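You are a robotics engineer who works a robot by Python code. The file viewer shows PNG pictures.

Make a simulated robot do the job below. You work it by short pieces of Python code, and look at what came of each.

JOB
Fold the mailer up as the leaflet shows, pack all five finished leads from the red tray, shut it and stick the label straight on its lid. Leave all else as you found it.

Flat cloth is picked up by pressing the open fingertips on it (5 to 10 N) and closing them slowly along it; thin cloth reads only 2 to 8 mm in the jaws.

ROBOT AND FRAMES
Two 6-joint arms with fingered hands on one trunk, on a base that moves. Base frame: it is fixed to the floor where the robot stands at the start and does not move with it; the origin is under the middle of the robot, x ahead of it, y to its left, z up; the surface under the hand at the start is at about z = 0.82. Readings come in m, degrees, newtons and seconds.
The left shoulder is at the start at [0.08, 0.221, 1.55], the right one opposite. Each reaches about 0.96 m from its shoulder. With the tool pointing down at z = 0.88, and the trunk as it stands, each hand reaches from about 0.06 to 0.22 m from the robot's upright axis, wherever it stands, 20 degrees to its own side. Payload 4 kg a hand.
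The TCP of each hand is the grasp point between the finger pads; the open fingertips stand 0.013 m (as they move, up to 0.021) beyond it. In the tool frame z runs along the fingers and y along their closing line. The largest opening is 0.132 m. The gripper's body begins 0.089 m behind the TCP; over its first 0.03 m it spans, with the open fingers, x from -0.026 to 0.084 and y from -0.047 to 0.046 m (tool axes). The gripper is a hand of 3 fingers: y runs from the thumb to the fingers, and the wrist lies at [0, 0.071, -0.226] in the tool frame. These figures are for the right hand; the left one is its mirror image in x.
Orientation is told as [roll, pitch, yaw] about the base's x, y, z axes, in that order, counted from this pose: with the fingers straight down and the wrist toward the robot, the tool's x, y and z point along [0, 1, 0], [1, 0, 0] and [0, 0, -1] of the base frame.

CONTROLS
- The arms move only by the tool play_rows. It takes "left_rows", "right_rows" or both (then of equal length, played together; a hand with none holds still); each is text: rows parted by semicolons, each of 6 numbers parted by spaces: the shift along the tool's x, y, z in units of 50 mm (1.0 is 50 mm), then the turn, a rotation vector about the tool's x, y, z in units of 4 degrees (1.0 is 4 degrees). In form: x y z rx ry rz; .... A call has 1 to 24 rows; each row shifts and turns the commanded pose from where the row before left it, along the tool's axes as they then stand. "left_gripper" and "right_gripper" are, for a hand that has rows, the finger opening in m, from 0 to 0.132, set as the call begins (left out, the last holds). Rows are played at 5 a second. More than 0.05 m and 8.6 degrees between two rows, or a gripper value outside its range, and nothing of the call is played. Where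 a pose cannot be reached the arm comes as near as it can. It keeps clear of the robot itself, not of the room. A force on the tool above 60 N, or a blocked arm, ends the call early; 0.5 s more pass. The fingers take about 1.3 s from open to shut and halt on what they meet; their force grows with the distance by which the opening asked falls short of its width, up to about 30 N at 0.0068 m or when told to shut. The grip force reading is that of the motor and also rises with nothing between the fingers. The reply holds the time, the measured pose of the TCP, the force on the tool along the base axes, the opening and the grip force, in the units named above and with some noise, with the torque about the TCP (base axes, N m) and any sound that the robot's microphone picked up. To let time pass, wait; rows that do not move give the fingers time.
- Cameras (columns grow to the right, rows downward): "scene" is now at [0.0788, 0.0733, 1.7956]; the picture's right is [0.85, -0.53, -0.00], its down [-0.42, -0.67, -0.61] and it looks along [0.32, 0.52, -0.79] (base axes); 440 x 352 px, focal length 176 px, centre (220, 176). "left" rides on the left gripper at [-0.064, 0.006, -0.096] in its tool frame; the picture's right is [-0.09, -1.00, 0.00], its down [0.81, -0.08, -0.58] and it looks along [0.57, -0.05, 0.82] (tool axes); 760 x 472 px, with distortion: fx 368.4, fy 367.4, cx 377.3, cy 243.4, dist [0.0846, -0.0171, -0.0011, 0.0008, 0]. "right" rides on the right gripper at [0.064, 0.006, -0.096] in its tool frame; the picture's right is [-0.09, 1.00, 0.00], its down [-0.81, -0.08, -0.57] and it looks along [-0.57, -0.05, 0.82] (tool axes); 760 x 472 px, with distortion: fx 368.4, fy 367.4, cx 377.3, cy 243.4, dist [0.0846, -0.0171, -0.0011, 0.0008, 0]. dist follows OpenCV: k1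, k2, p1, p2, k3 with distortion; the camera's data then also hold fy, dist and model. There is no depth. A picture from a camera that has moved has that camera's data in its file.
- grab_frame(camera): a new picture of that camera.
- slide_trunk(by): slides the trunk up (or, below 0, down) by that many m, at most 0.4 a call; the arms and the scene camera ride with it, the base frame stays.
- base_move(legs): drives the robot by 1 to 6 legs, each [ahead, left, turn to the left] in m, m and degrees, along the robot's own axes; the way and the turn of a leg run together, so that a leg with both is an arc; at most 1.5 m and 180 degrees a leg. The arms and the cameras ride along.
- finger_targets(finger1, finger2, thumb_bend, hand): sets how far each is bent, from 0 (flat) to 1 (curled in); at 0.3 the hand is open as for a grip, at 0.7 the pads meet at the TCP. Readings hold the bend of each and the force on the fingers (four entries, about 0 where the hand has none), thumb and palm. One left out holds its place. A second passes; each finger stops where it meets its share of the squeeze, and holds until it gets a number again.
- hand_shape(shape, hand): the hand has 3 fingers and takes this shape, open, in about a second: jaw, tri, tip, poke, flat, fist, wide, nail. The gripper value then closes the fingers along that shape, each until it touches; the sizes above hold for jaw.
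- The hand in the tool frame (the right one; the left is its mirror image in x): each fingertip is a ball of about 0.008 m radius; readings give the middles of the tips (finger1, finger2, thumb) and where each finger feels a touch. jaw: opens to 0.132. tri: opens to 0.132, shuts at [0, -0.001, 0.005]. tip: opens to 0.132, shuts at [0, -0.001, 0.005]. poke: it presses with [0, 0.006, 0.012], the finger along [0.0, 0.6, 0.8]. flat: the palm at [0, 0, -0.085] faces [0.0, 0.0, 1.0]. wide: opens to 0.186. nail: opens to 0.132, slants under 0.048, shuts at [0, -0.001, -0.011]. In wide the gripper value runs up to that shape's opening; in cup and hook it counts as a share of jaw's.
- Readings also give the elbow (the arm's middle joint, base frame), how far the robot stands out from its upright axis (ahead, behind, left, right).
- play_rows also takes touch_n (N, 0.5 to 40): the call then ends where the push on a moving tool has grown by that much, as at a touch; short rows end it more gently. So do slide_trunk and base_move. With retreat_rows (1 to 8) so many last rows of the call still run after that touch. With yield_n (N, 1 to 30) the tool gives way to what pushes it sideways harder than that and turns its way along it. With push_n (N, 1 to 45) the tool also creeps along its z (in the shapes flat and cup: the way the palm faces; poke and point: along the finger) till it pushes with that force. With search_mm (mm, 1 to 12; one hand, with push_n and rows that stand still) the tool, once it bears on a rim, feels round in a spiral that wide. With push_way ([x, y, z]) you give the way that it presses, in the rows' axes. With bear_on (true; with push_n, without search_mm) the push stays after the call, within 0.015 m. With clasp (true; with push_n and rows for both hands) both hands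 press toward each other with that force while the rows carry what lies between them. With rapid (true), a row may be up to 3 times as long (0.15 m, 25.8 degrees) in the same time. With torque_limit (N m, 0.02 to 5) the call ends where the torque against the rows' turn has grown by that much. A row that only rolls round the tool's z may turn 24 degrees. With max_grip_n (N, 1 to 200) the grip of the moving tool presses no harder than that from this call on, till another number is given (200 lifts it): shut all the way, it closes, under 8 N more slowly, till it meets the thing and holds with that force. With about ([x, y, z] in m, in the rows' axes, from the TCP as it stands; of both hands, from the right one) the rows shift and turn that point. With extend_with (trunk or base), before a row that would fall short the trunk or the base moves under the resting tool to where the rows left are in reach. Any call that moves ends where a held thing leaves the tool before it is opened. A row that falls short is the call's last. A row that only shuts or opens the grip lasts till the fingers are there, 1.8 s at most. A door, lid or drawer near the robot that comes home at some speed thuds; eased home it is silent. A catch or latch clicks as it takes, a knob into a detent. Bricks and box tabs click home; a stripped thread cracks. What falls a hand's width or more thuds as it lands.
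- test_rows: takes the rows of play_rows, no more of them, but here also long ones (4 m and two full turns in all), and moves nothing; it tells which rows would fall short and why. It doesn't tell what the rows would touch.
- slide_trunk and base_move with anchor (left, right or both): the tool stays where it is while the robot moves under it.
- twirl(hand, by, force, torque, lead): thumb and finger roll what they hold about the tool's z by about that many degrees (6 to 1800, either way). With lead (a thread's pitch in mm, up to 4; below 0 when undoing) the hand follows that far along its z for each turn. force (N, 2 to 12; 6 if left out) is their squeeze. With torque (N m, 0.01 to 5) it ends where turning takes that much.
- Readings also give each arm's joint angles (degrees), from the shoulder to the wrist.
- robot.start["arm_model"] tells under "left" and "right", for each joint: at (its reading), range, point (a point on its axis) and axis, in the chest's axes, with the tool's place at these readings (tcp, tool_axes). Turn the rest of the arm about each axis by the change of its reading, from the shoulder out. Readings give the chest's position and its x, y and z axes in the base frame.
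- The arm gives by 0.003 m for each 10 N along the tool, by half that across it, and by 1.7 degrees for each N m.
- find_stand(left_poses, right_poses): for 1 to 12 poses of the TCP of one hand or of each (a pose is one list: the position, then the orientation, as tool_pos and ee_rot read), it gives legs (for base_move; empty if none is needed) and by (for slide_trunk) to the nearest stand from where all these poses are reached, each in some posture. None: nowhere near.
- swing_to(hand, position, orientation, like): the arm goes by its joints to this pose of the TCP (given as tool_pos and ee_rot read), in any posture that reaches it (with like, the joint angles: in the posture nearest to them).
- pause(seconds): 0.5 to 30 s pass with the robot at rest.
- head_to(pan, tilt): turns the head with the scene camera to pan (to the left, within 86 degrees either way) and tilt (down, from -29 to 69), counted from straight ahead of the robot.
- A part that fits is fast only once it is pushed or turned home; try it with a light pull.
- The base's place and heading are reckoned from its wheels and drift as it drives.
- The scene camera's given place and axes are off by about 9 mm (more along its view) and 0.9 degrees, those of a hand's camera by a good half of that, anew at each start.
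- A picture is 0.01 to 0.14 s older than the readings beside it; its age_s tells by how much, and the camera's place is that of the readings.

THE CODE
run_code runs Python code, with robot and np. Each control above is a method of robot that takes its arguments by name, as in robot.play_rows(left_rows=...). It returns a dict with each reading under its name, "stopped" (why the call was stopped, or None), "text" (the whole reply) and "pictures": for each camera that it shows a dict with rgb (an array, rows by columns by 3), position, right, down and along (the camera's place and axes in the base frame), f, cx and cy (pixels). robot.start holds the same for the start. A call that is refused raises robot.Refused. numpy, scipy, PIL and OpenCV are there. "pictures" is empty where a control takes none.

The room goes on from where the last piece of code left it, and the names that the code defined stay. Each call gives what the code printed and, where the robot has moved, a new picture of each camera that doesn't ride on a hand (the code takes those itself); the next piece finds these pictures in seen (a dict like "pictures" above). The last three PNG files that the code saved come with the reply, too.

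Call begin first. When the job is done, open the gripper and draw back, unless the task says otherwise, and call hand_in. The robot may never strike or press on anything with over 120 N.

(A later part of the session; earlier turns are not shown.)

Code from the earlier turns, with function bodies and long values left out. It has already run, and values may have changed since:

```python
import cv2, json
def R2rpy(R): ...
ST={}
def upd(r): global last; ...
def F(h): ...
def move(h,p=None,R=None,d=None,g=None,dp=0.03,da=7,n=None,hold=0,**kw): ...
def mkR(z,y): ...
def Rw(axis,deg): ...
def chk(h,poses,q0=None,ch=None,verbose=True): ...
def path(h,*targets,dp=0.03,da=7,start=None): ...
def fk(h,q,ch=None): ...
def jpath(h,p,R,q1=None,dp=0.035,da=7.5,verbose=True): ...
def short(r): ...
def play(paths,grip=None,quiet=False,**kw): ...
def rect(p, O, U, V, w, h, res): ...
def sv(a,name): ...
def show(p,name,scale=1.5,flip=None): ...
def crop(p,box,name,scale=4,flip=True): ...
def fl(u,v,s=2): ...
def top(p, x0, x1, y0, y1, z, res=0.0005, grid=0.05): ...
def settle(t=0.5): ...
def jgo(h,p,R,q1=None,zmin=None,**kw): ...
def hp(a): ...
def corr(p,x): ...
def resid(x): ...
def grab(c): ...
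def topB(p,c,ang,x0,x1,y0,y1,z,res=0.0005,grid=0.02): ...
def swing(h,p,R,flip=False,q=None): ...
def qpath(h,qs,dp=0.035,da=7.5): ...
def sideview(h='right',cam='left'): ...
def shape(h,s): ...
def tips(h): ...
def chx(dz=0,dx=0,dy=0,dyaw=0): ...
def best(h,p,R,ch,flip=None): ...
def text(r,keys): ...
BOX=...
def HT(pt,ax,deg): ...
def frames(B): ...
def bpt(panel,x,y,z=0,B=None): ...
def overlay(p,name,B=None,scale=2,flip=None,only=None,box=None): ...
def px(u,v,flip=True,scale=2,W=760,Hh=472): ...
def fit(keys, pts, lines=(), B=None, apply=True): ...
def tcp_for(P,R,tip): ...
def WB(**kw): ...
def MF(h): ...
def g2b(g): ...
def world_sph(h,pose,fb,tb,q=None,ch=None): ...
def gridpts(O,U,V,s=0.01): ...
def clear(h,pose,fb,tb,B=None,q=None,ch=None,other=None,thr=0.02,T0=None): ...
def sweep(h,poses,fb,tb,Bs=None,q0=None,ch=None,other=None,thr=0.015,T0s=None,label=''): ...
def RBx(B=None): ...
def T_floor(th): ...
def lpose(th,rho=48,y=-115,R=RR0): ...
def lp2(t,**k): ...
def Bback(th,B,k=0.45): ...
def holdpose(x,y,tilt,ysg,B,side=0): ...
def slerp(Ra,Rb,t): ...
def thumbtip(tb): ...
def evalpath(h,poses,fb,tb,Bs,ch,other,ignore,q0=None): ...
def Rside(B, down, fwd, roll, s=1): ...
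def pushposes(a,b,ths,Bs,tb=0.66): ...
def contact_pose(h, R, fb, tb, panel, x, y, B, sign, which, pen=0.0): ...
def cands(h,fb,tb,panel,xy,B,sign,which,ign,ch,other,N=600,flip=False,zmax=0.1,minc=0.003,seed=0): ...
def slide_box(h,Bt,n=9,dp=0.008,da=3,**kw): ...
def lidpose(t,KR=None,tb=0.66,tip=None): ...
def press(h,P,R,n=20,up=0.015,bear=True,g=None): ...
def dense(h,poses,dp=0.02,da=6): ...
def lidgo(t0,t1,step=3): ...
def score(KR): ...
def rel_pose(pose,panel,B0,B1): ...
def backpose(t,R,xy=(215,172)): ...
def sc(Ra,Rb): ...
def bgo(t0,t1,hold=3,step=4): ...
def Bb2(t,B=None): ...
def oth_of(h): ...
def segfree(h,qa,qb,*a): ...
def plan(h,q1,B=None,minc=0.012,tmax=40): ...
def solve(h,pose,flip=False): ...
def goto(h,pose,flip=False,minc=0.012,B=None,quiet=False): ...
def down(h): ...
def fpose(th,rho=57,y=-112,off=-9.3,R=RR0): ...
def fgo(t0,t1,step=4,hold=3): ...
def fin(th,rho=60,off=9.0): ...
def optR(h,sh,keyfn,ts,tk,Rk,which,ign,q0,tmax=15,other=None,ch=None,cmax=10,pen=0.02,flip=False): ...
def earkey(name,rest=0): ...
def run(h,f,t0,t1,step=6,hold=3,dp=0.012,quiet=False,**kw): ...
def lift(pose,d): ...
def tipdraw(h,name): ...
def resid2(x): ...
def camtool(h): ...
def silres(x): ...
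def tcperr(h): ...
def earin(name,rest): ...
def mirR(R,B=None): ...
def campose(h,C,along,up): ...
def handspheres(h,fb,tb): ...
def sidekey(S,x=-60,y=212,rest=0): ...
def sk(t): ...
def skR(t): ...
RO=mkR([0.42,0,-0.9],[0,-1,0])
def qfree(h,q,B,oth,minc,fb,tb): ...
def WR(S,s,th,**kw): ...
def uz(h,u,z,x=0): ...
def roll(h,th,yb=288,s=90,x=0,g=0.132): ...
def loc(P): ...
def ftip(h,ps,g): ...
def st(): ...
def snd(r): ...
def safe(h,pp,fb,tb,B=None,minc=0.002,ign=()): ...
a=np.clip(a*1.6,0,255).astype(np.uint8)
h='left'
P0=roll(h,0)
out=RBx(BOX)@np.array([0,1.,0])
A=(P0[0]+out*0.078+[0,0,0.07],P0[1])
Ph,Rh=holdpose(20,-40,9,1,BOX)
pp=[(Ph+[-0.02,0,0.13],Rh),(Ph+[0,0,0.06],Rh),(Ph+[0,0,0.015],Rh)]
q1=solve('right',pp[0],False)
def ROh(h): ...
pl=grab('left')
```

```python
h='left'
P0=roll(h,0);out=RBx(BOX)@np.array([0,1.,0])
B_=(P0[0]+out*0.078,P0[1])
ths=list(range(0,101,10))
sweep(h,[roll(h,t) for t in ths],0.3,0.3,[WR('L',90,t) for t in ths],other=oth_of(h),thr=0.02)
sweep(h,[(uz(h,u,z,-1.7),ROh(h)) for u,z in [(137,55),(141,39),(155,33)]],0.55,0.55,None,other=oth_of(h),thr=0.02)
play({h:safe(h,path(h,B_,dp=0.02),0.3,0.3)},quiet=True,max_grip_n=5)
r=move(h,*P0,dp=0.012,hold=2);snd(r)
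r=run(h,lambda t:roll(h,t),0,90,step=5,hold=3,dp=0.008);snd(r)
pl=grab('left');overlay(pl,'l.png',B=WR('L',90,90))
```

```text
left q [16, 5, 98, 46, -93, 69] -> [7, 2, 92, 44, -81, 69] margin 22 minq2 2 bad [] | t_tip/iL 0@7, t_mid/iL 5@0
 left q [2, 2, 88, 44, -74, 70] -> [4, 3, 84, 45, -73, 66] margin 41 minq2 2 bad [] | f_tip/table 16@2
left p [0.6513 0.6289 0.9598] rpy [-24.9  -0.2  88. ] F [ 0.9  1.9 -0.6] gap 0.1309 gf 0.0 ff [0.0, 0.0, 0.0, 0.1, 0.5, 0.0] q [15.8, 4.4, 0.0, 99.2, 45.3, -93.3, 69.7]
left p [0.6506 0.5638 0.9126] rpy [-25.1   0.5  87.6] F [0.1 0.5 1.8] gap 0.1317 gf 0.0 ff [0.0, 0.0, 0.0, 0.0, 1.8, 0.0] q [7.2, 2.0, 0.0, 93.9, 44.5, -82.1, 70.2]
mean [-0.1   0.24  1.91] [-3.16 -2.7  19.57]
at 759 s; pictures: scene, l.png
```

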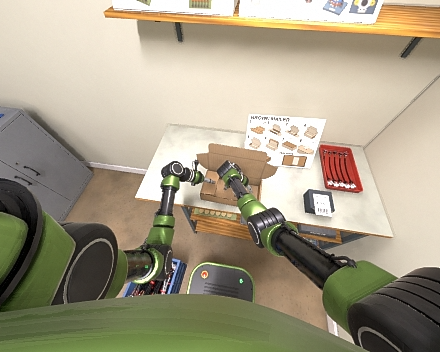

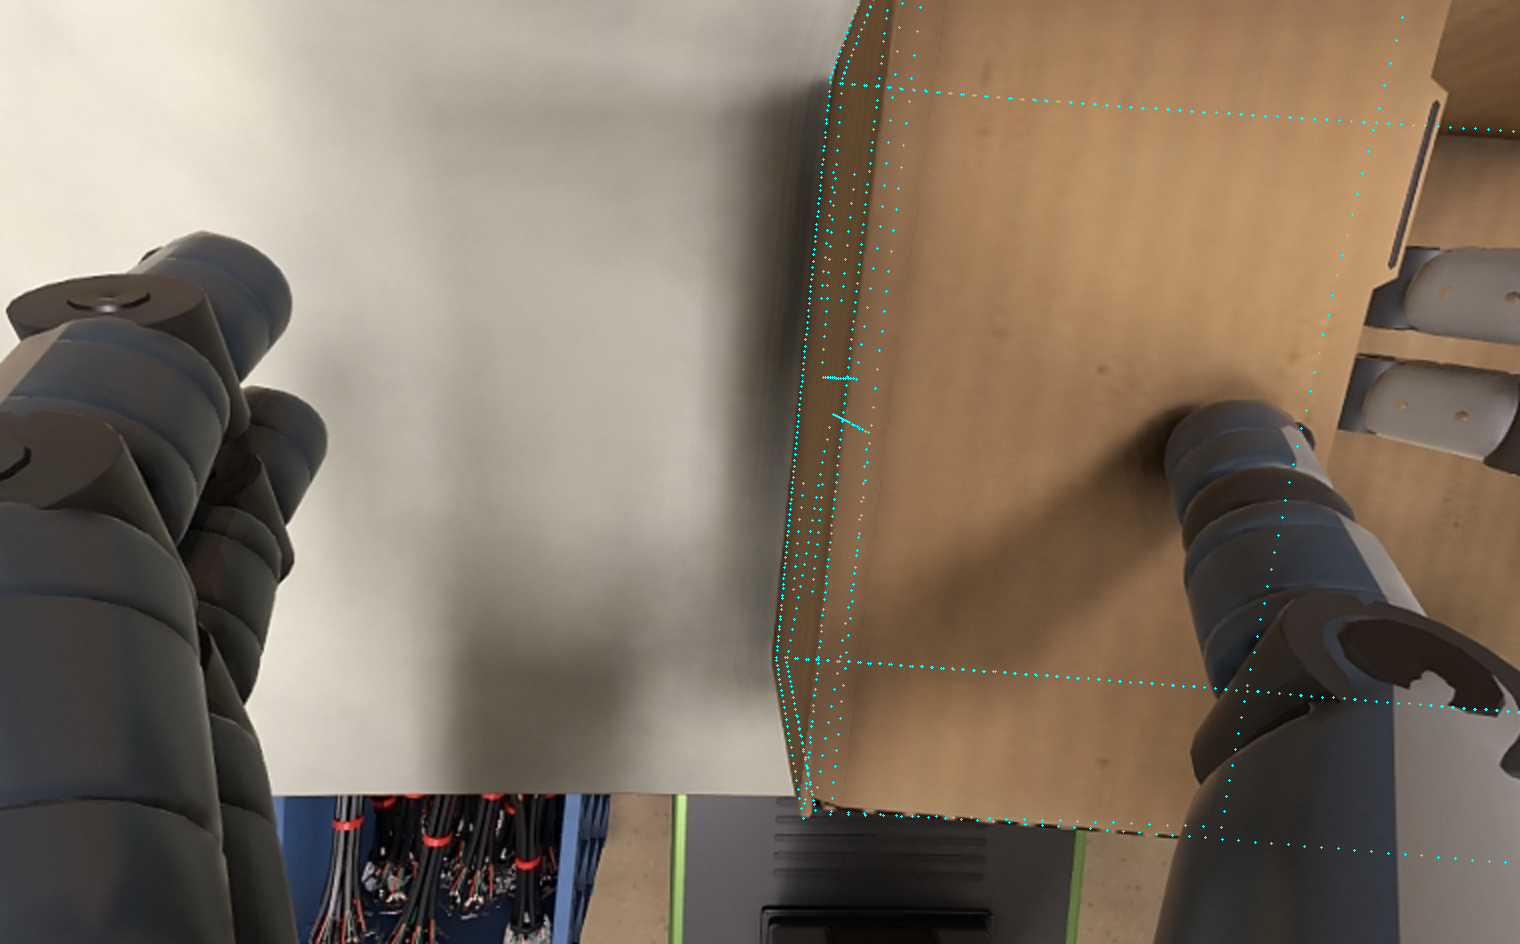

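```python
r=run(h,lambda t:roll(h,t),90,105,step=5,hold=0,dp=0.008,quiet=True);st();snd(r)
for th,g in [(108,0.115),(111,0.098),(114,0.082),(118,0.07)]:
    r=move(h,*roll(h,th,g=g),g=g,n=2,quiet=True,max_grip_n=5);st();snd(r)
    if r['stopped'] or np.linalg.norm(F(h))>9: raise Exception('force')
for g,u,z in [(0.063,136,56),(0.053,134,47),(0.044,135,43)]:
    r=move(h,uz(h,u,z,-1.7),ROh(h),g=g,n=2,hold=1,quiet=True);st();snd(r)
    if r['stopped'] or np.linalg.norm(F(h))>9: break
pl=grab('left');overlay(pl,'l.png',B=WR('L',90,140))
```

```text
tcp [ -2.  174.3  76.1] f [ 10.5 249.   76.8] [-11.3 247.6  67.2] t [  0.8 100.2  71.4] F [ 1.4 -0.8  1.2] ff [0.0, 0.0, 0.0, 0.0, 1.8, 0.0] gap 0.1319 M [-0.16, -0.06, 0.06] []
tcp [ -2.7 166.4  71.9] f [ 11.8 230.2  71.1] [-10.7 229.7  61.2] t [ -1.  100.7  67.8] F [ 0.4 -1.2  2. ] ff [0.0, 0.1, 0.0, 0.0, 1.8, 0.1] gap 0.1175 M [-0.12, -0.04, 0.01] []
tcp [ -1.6 156.5  70. ] f [ 13.1 215.7  68.9] [-10.5 215.5  59.8] t [-0.1 97.5 65.6] F [-0.5 -0.5  0.6] ff [0.0, 0.1, 0.1, 0.0, 1.4, 0.0] gap 0.1076 M [-0.07, 0.0, -0.04] []
tcp [ -1.9 150.4  67.5] f [ 11.3 199.3  67. ] [-10.2 200.5  58.1] t [ -0.  100.   64.3] F [ 1.  -0.1  0.9] ff [0.0, 0.1, 0.1, 0.0, 1.0, 0.1] gap 0.0803 M [-0.03, -0.02, -0.03] []
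tcp [ -1.8 146.7  63.6] f [ 11.2 187.6  64.2] [-10.6 189.5  54.2] t [ -0.7 102.8  59.8] F [ 0.1 -0.5  1. ] ff [0.0, 0.1, 0.0, 0.1, 1.3, 0.0] gap 0.07 M [-0.07, -0.05, -0.01] []
tcp [ -0.1 134.9  57. ] f [ 12.3 174.3  57.9] [ -9.2 174.1  47.2] t [ 2.2 93.4 54. ] F [-0.4 -0.8  1.8] ff [0.0, 0.0, 0.0, 0.0, 1.1, 0.1] gap 0.0633 M [-0.06, 0.0, -0.02] []
tcp [ -2.7 133.7  48.4] f [ 10.6 168.3  49.3] [-11.1 167.7  37.6] t [-0.9 98.1 44.6] F [0.7 0.6 2.4] ff [0.0, 0.1, 0.0, 0.1, 1.6, 0.0] gap 0.0536 M [-0.06, -0.04, 0.02] []
tcp [ -1.8 135.3  41. ] f [ 11.6 165.6  41.6] [-10.3 165.4  31.9] t [ -0.5 104.9  37.8] F [-0.3  0.7  2.2] ff [1.6, 1.6, 0.0, 0.1, 2.5, 0.0] gap 0.045 M [0.02, 0.01, 0.01] []
at 768 s; pictures: scene, l.png
```

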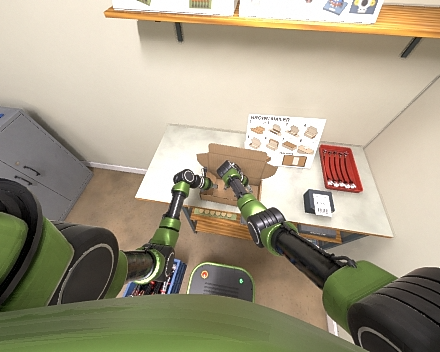

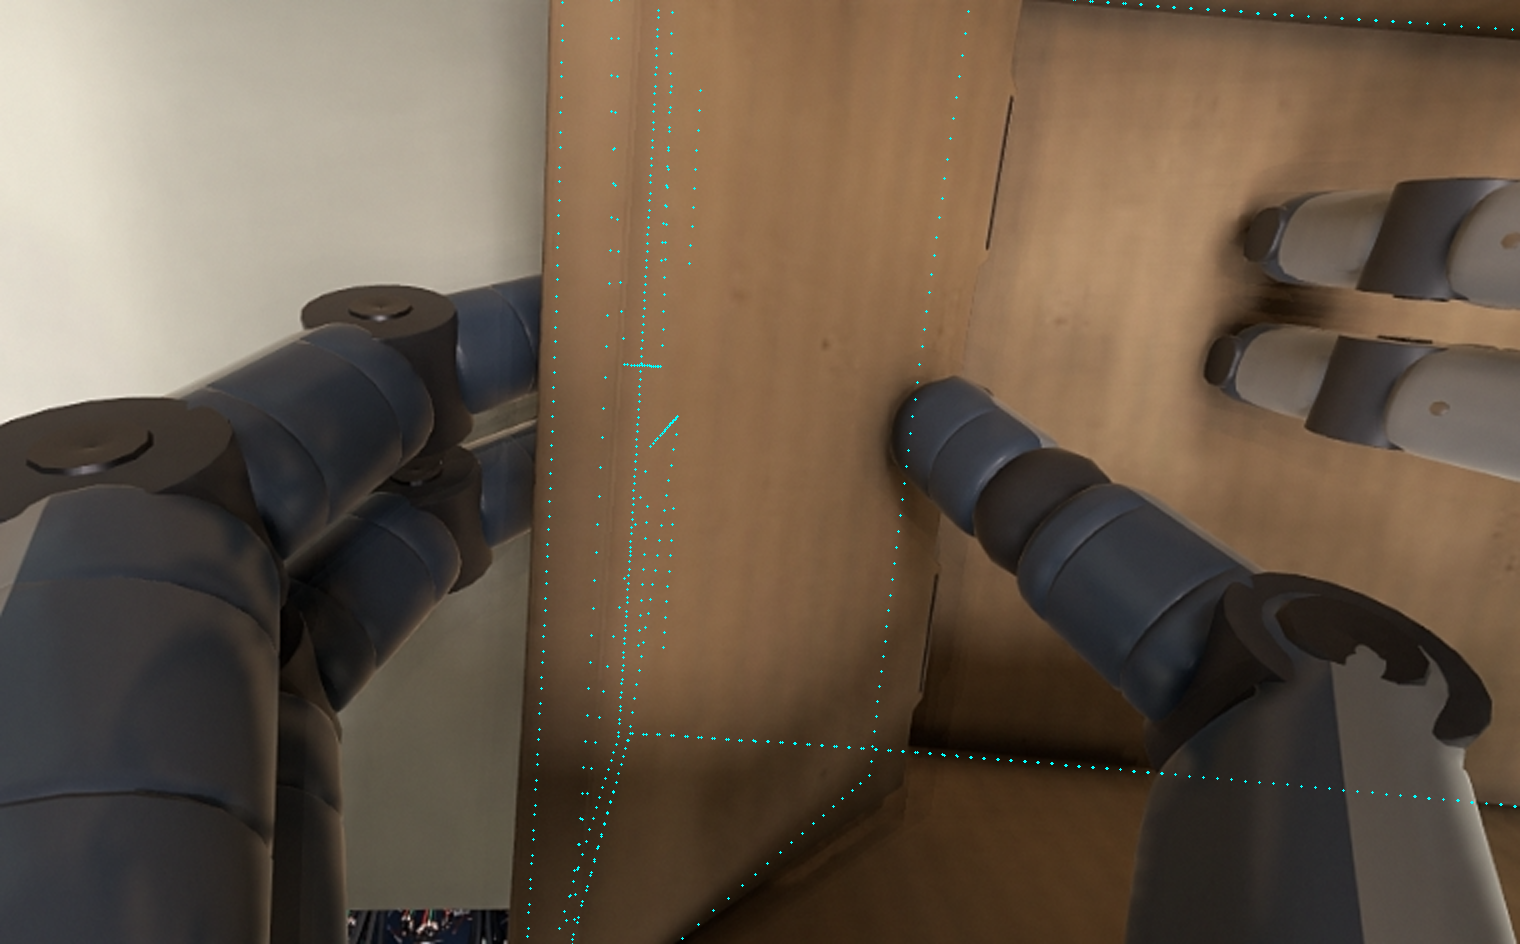

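```python
for g,u,z,mg,hd in [(0.034,139,38,5,1),(0.024,143,35,5,1),(0.018,147,32,8,2),(0.012,149.5,32.5,10,2),(0.005,151.5,33.5,18,4),(0.0,153,33.5,25,10)]:
    r=move(h,uz(h,u,z,-1.7),ROh(h),g=g,n=2,hold=hd,quiet=True,max_grip_n=mg);st();snd(r)
    if r['stopped'] or np.linalg.norm(F(h))>10: break
print(last['left_touch'])
pl=grab('left');overlay(pl,'l.png',B=WR('L',90,180))
```

```text
tcp [  0.3 139.   37.8] f [ 13.3 165.7  39.6] [ -8.4 165.5  29.3] t [  1.9 110.   35.7] F [ 0.1 -0.   2.2] ff [0.9, 1.0, 0.1, 0.0, 2.5, 0.1] gap 0.042 M [0.0, 0.02, 0.03] []
!! stopped in row 3 (left hand): the held thing left the tool; the commanded pose is now the measured one
tcp [ -2.4 143.3  34.5] f [ 10.8 164.7  35. ] [-11.5 165.1  24.6] t [ -0.7 117.1  30.6] F [ 1.2 -1.8  1.4] ff [0.6, 0.6, 0.0, 0.0, 2.7, 0.0] gap 0.0324 M [0.0, 0.0, 0.03] []
[[-0.0111, 0.0148, 0.0051], [0.0116, 0.0149, 0.0048], [0.0013, -0.0192, 0.0067]]
at 771 s; pictures: scene, l.png
```

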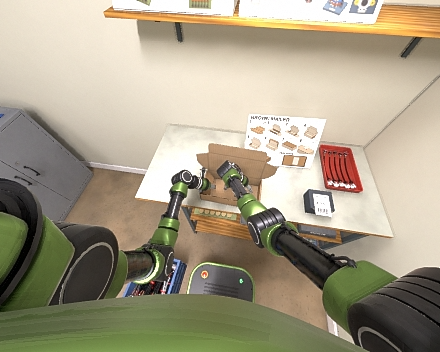

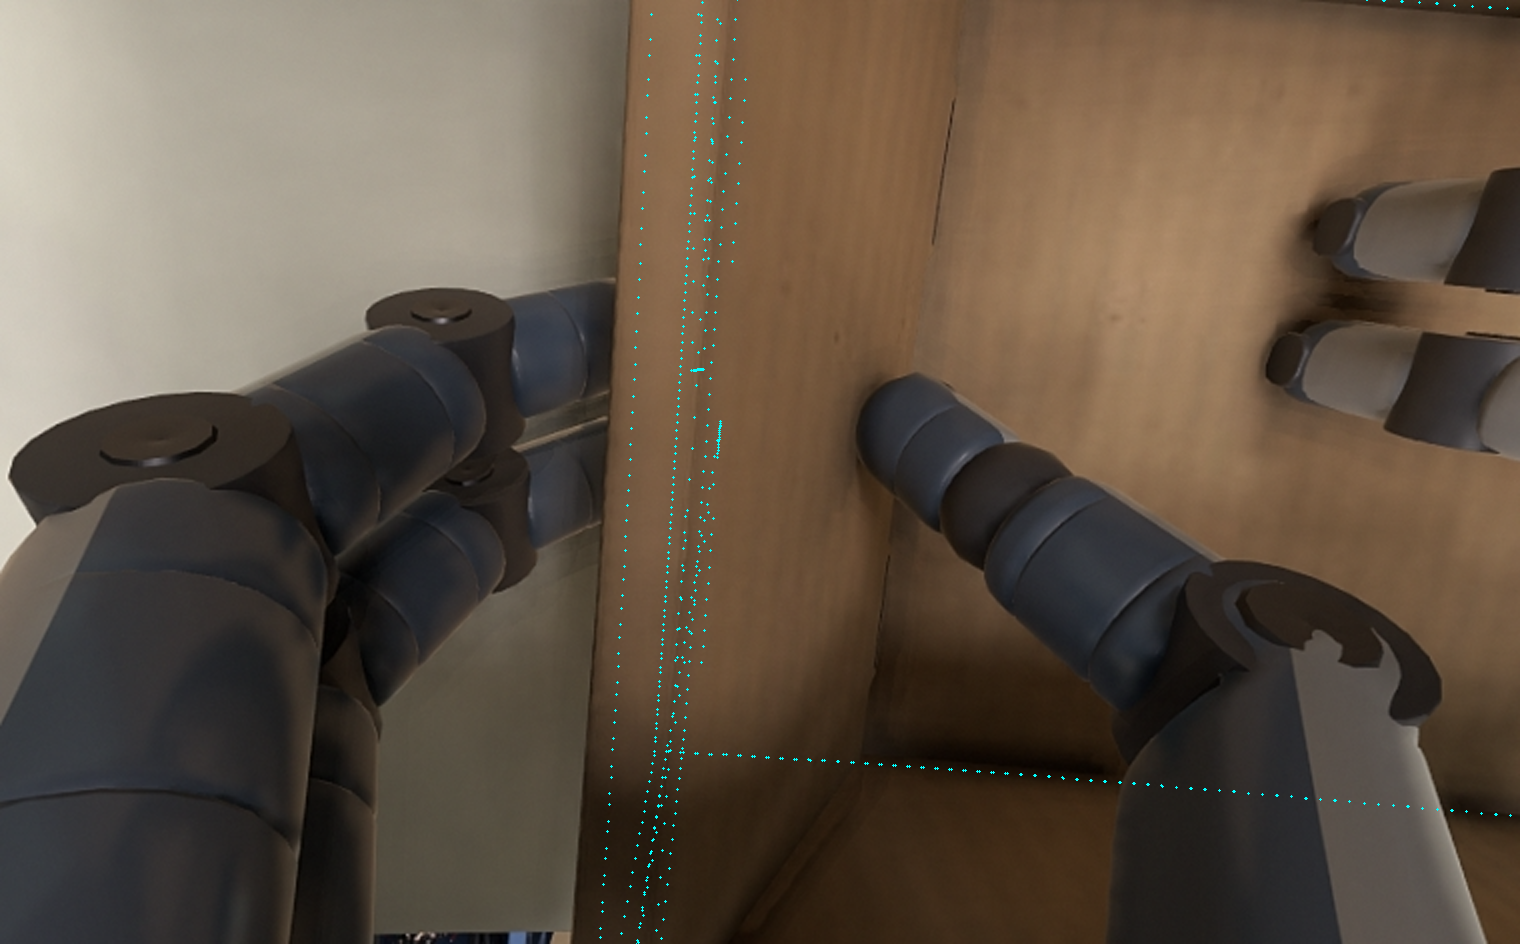

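```python
for g,u,z,mg,hd in [(0.018,147,32,8,2),(0.012,149.5,32.5,10,2),(0.005,151.5,33.5,18,4),(0.0,153,33.5,25,10)]:
    r=move(h,uz(h,u,z,-1.7),ROh(h),g=g,n=2,hold=hd,quiet=True,max_grip_n=mg);st();snd(r)
    if np.linalg.norm(F(h))>10: break
print(last['left_touch'])
pl=grab('left');overlay(pl,'l.png',B=WR('L',90,180))
```

```text
tcp [ -1.1 147.8  32.3] f [ 12.  165.6  34.4] [-10.1 166.9  24. ] t [  0.1 125.6  29.6] F [ 0.8 -0.4  0.8] ff [1.1, 1.2, 0.0, 0.1, 2.8, 0.0] gap 0.0257 M [0.02, 0.02, 0.0] []
tcp [ -2.6 147.8  31.3] f [  9.9 164.7  32.7] [-11.7 164.6  22.5] t [ -1.2 128.9  29.1] F [ 2.5 -2.7  0.1] ff [2.9, 2.9, 0.0, 0.0, 7.9, 0.0] gap 0.0237 M [-0.02, -0.01, -0.03] []
tcp [ -2.2 150.4  33.2] f [  9.5 165.1  34.7] [-11.7 164.7  24.9] t [ -0.7 131.5  31. ] F [ 0.1 -7.9 -0.2] ff [5.1, 5.1, 0.0, 0.1, 16.6, 0.0] gap 0.0229 M [-0.1, -0.02, 0.0] []
tcp [ -0.4 157.2  32.3] f [ 12.3 166.9  34.3] [-10.1 168.4  23.6] t [  1.1 146.8  29.8] F [-0.5 -0.5 -2.6] ff [6.9, 7.0, 0.0, 0.0, 14.2, 0.0] gap 0.0128 M [0.06, 0.03, 0.02] []
[[-0.0113, 0.0047, 0.0045], [0.0119, 0.0054, 0.0036], [0.0002, -0.0051, 0.0026]]
at 778 s; pictures: scene, l.png
```

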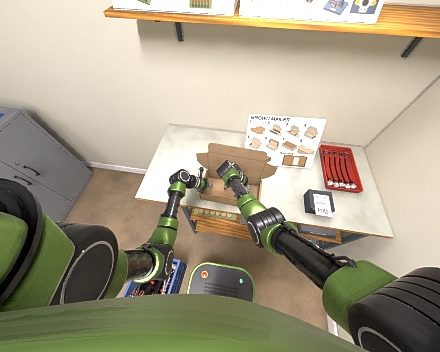

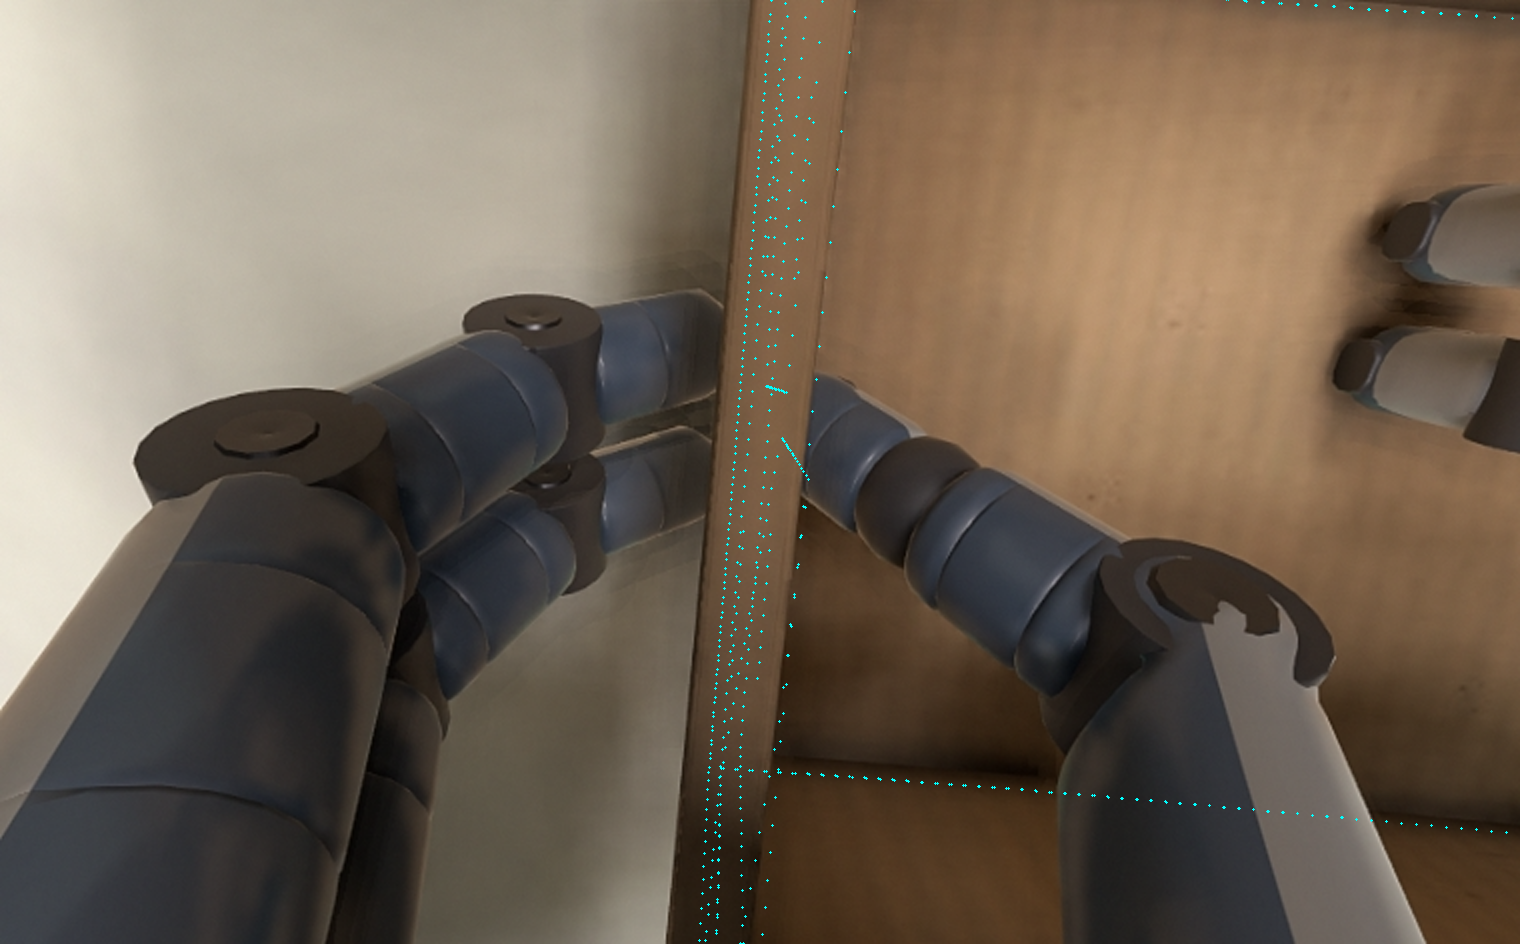

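```python
r=move(h,hold=12,quiet=True);st();snd(r)
r=move(h,uz(h,155,33.5,-1.7),ROh(h),g=0.022,n=1,hold=3,quiet=True);st();snd(r)
r=move(h,uz(h,150,33.5,-1.7),ROh(h),g=0.05,n=2,hold=2,quiet=True);st();snd(r)
BOX.update(sL=90,pL=90,iL=90,eFL=90,eBL=90)
r=move(h,uz(h,150,115,-30),ROh(h),quiet=True,max_grip_n=200)
r=move(h,uz(h,250,170,-30),ROh(h),quiet=True,g=0.132)
r=move('right',d=[0,0,0.02],dp=0.01,quiet=True)
pp=path('right',(ST['right'][0]+[-0.02,0,0.09],ST['right'][1]))
play({'right':safe('right',pp,0.3,0.3)},quiet=True)
R_=mirR(Rw([0,0,1],-45)@Rw([0,1,0],-15)@holdpose(20,40,9,-1,BOX)[1])
pp=path('right',(bpt('floor',-15,10,125),slerp(ST['right'][1],R_,0.5)),(bpt('floor',-5,55,100),R_))
play({'right':safe('right',pp,0.3,0.3)+[pp[-1]]*2})
pr=grab('right');show(pr,'r.png',2)
a=pr['rgb'][::-1,::-1][260:430,120:360].astype(np.float32);a=np.clip(a*1.6,0,255).astype(np.uint8);sv(cv2.resize(a,None,fx=6,fy=6,interpolation=cv2.INTER_CUBIC),'z.png')
```

```text
tcp [ -1.1 155.9  34. ] f [ 11.6 165.7  36. ] [ -9.4 165.9  24.8] t [  0.4 145.6  31.5] F [ 0.9  3.2 -3.8] ff [8.8, 9.8, 0.1, 0.0, 15.5, 0.0] gap 0.0098 M [0.05, 0.04, -0.01] []
!! heard: click, click
tcp [ -0.4 154.8  34. ] f [ 12.8 172.3  34.9] [ -9.1 172.8  24.6] t [  1.3 136.6  30.7] F [-0.9 -0.2  0. ] ff [0.1, 0.0, 0.0, 0.0, 0.0, 0.0] gap 0.0222 M [0.0, 0.02, 0.01] [('heard', 'click, click')]
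SOUND ['heard: click, click']
tcp [ -3.4 148.8  34.4] f [  9.2 182.2  35.3] [-12.5 181.4  25.4] t [ -0.7 114.5  29.8] F [0.1 0.7 0. ] ff [0.0, 0.1, 0.1, 0.0, 0.1, 0.0] gap 0.0502 M [0.02, 0.01, -0.03] []
right p [0.6409 0.4458 0.923 ] rpy [-23.7  -0.6 133.4] F [0.2 0.3 0.3] gap 0.132 gf 0.0 ff [0.1, 0.0, 0.0, 0.0, 0.1, 0.0] q [-38.3, 11.8, 0.0, 84.4, -39.4, -73.6, -82.2]
at 793 s; pictures: scene, r.png, z.png
```

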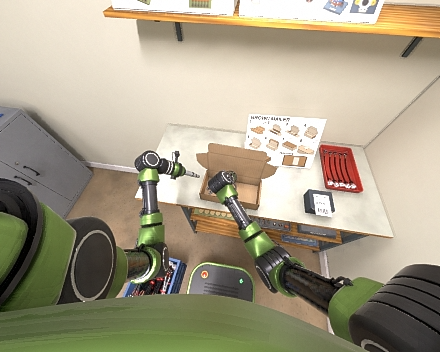

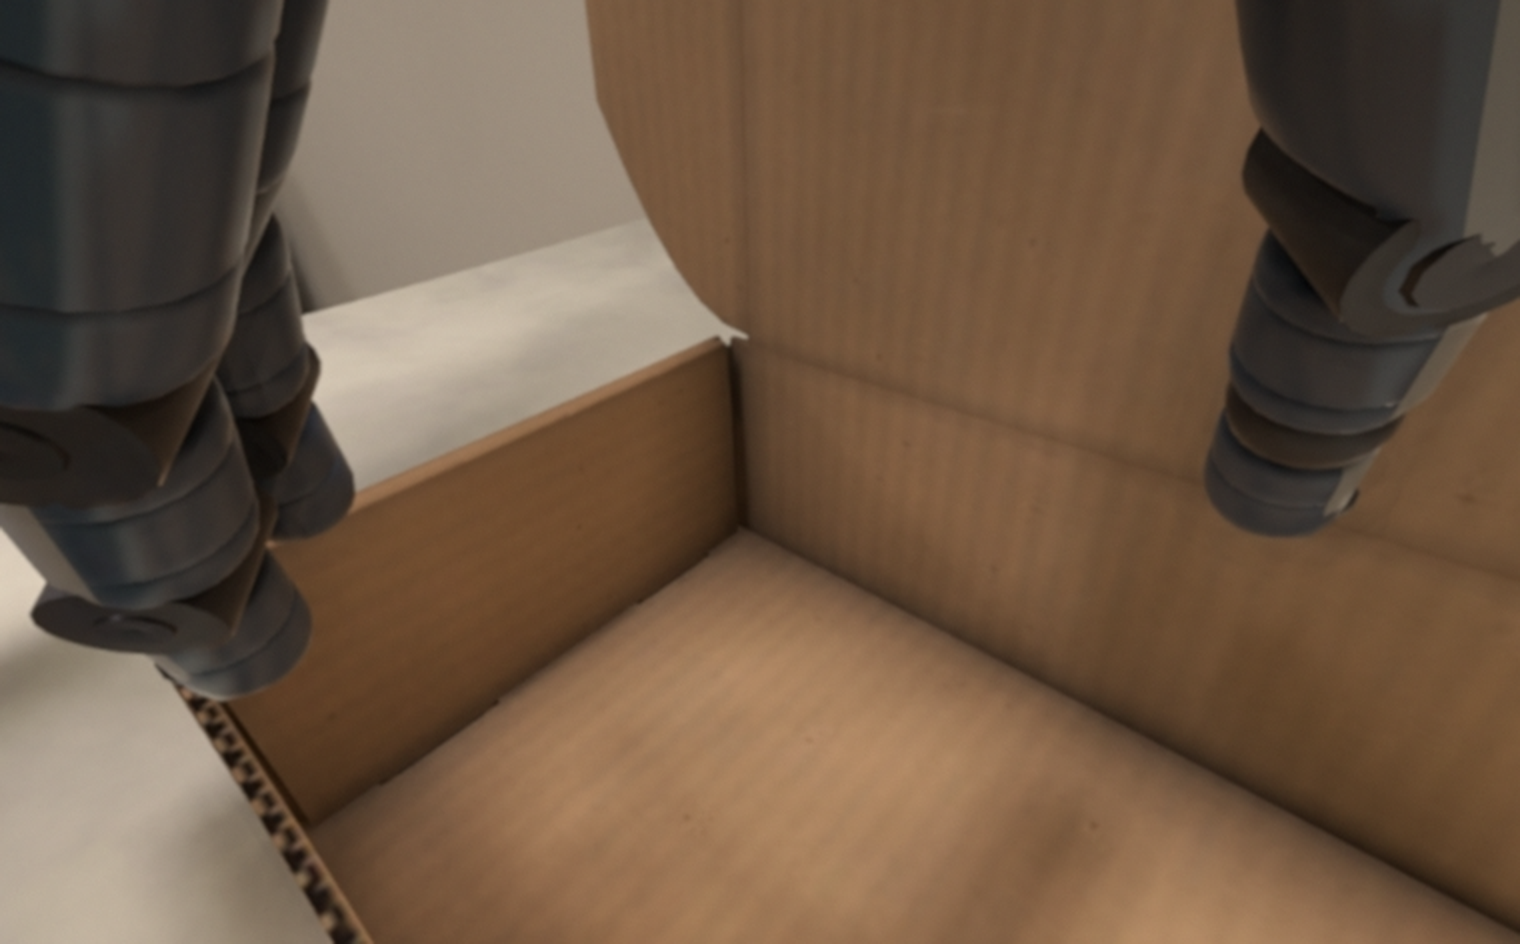

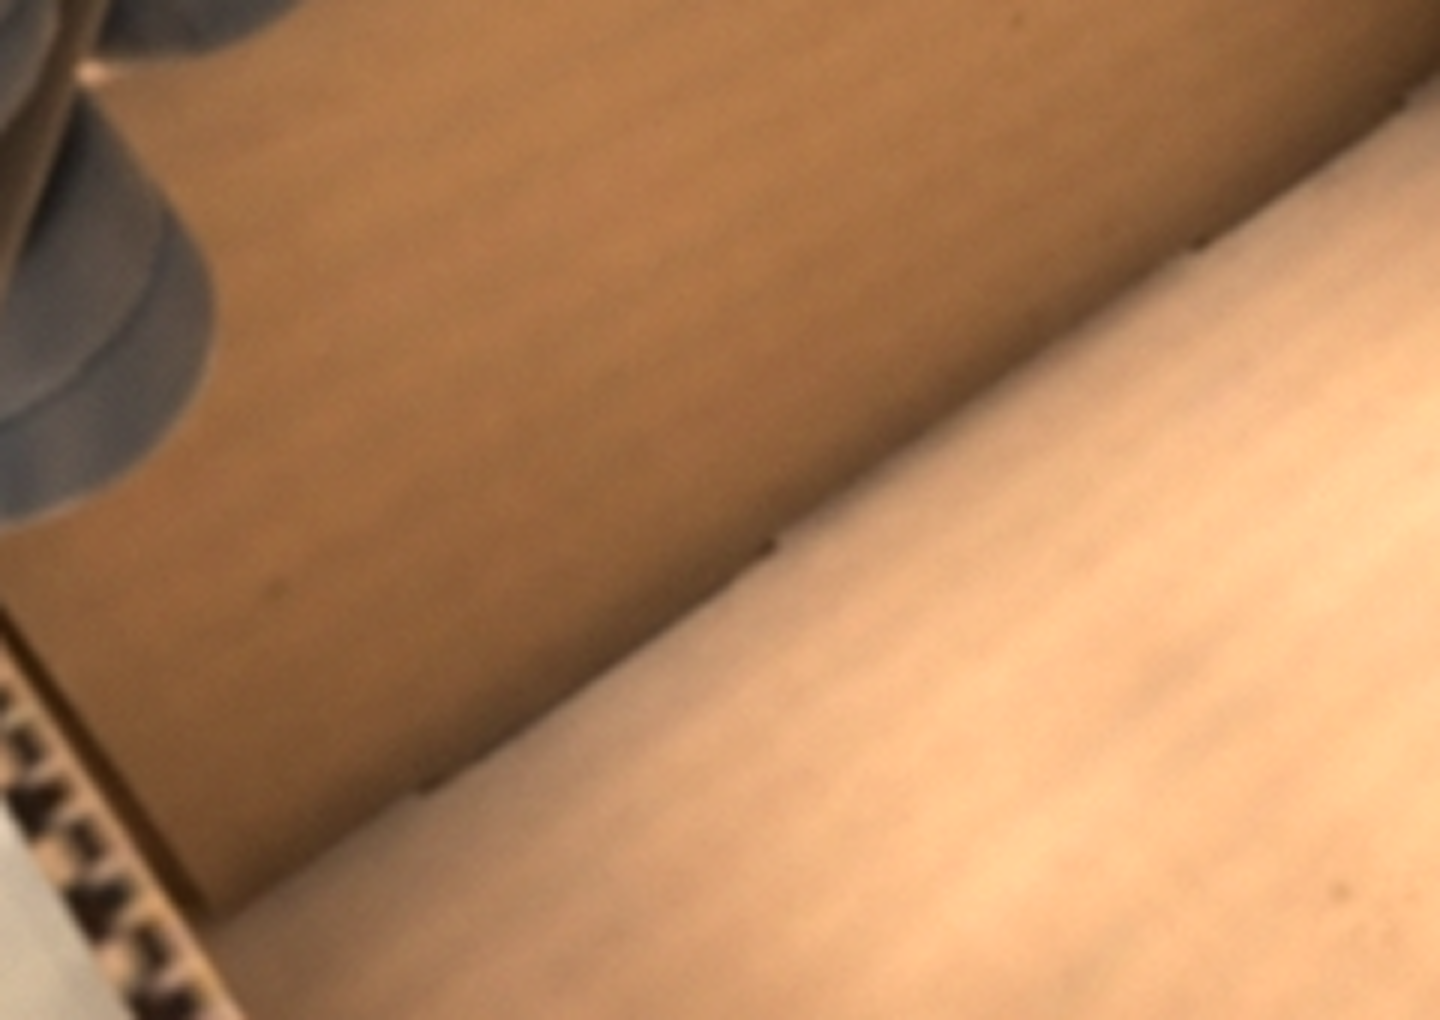

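```python
h='right'
r=move(h,d=[-0.03,-0.03,0.06],quiet=True)
def thumb_at(h,u,z,x=0,g=0.132,R=None):
    R=ROh(h) if R is None else R
    return (uz(h,u,z,x)-R@thumbtip(g2b(g)),R)
goto('right',thumb_at('right',200,150,-10))
RV=Rw([0,0,1],-45)@Rw([0,1,0],-15)@holdpose(20,40,9,-1,BOX)[1]
goto('left',(bpt('floor',-15,-20,135),RV))
pp=path('left',(bpt('floor',-5,-45,100),RV))
play({'left':safe('left',pp,0.3,0.3)+[pp[-1]]*2})
pp=path('right',thumb_at('right',154,100),thumb_at('right',154,86))
sweep('right',pp,0.3,0.3,BOX,other=oth_of('right'),thr=0.03)
pl0=grab('left');show(pl0,'l.png',2)
```

```text
right n 25 min [0.6123 0.2086 0.9812] max [0.6581 0.4149 1.0106]
right n 8 min [0.6253 0.1184 0.9748] max [0.6295 0.1929 0.9983]
right p [0.6232 0.1164 0.9775] rpy [ 25.1   0.1 -92. ] F [-0.7  0.2  0. ] gap 0.132 gf 0.1 ff [0.0, 0.0, 0.0, 0.0, 0.1, 0.0] q [15.7, -1.0, 0.0, 108.3, 44.8, -92.7, 75.5]
left n 13 min [0.6336 0.5388 0.9898] max [0.6698 0.6341 0.9962]
left n 19 min [0.6323 0.372  0.955 ] max [0.6749 0.5269 0.9965]
left p [0.6283 0.3704 0.9587] rpy [  24.2   -0.8 -137.1] F [ 0.1 -0.2 -0.3] gap 0.1316 gf 0.0 ff [0.0, 0.0, 0.0, 0.1, 0.1, 0.0] q [-29.5, 3.1, 0.0, 100.9, -32.1, -72.0, -97.6]
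left p [0.638  0.3478 0.9241] rpy [  23.8   -0.6 -137.5] F [ 0.2 -0.8 -0.5] gap 0.1316 gf 0.0 ff [0.1, 0.1, 0.1, 0.0, 0.1, 0.0] q [-31.8, 6.0, 0.0, 91.6, -34.5, -68.0, -92.6]
 right q [13, -1, 105, 44, -89, 76] -> [8, -1, 97, 43, -80, 74] margin 26 minq2 -1 bad [] | t_tip/pR 4@3, t_tip/sR 4@3, t_tip/iR 4@3, t_tip/eBR 21@3, t_tip/eFR 22@3, t_mid/pR 22@3, t_mid/sR 22@3, t_mid/iR 24@3
at 813 s; pictures: scene, l.png
```

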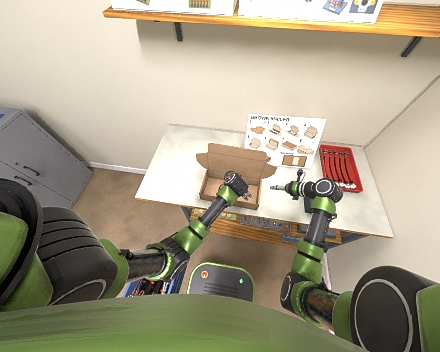

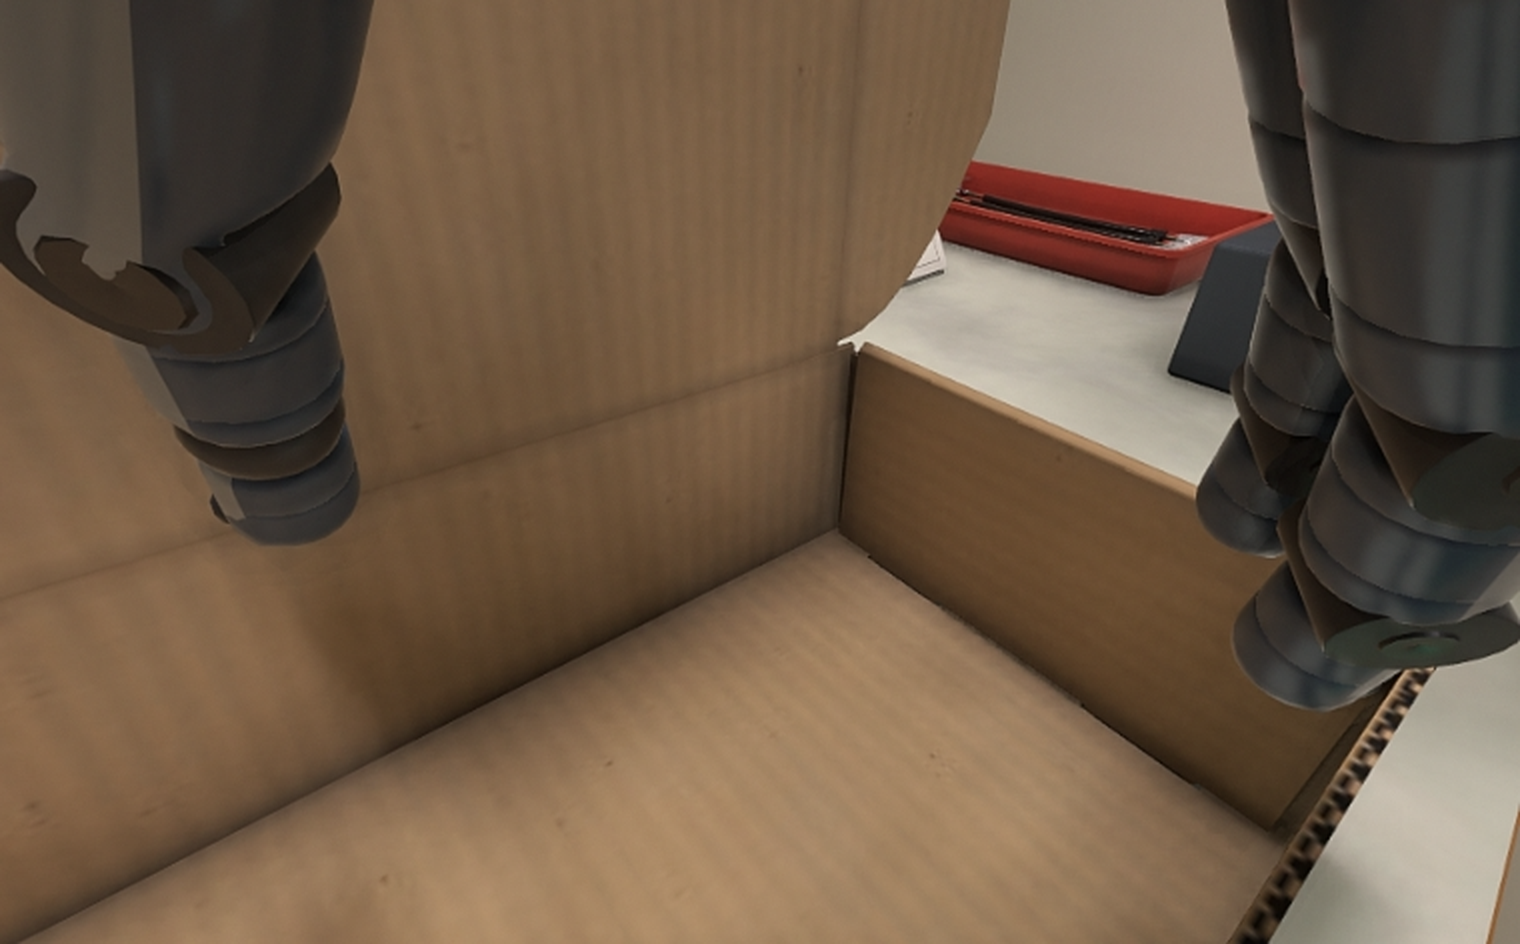

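```python
play({'right':safe('right',pp,0.3,0.3)+[pp[-1]]*2},quiet=True);st()
pr=grab('right');show(pr,'r.png',2)
pl1=grab('left');show(pl1,'l.png',2)
```

```text
tcp [  -1.  -231.7   88.4] f [  11.7 -305.5   89.8] [  -9.9 -305.7   78.5] t [   1.2 -156.6   85. ] F [-0.7 -0.1  0.4] ff [0.1, 0.0, 0.0, 0.1, 0.0, 0.0] gap 0.132 M [0.01, -0.02, 0.0] []
at 814 s; pictures: scene, r.png, l.png
```

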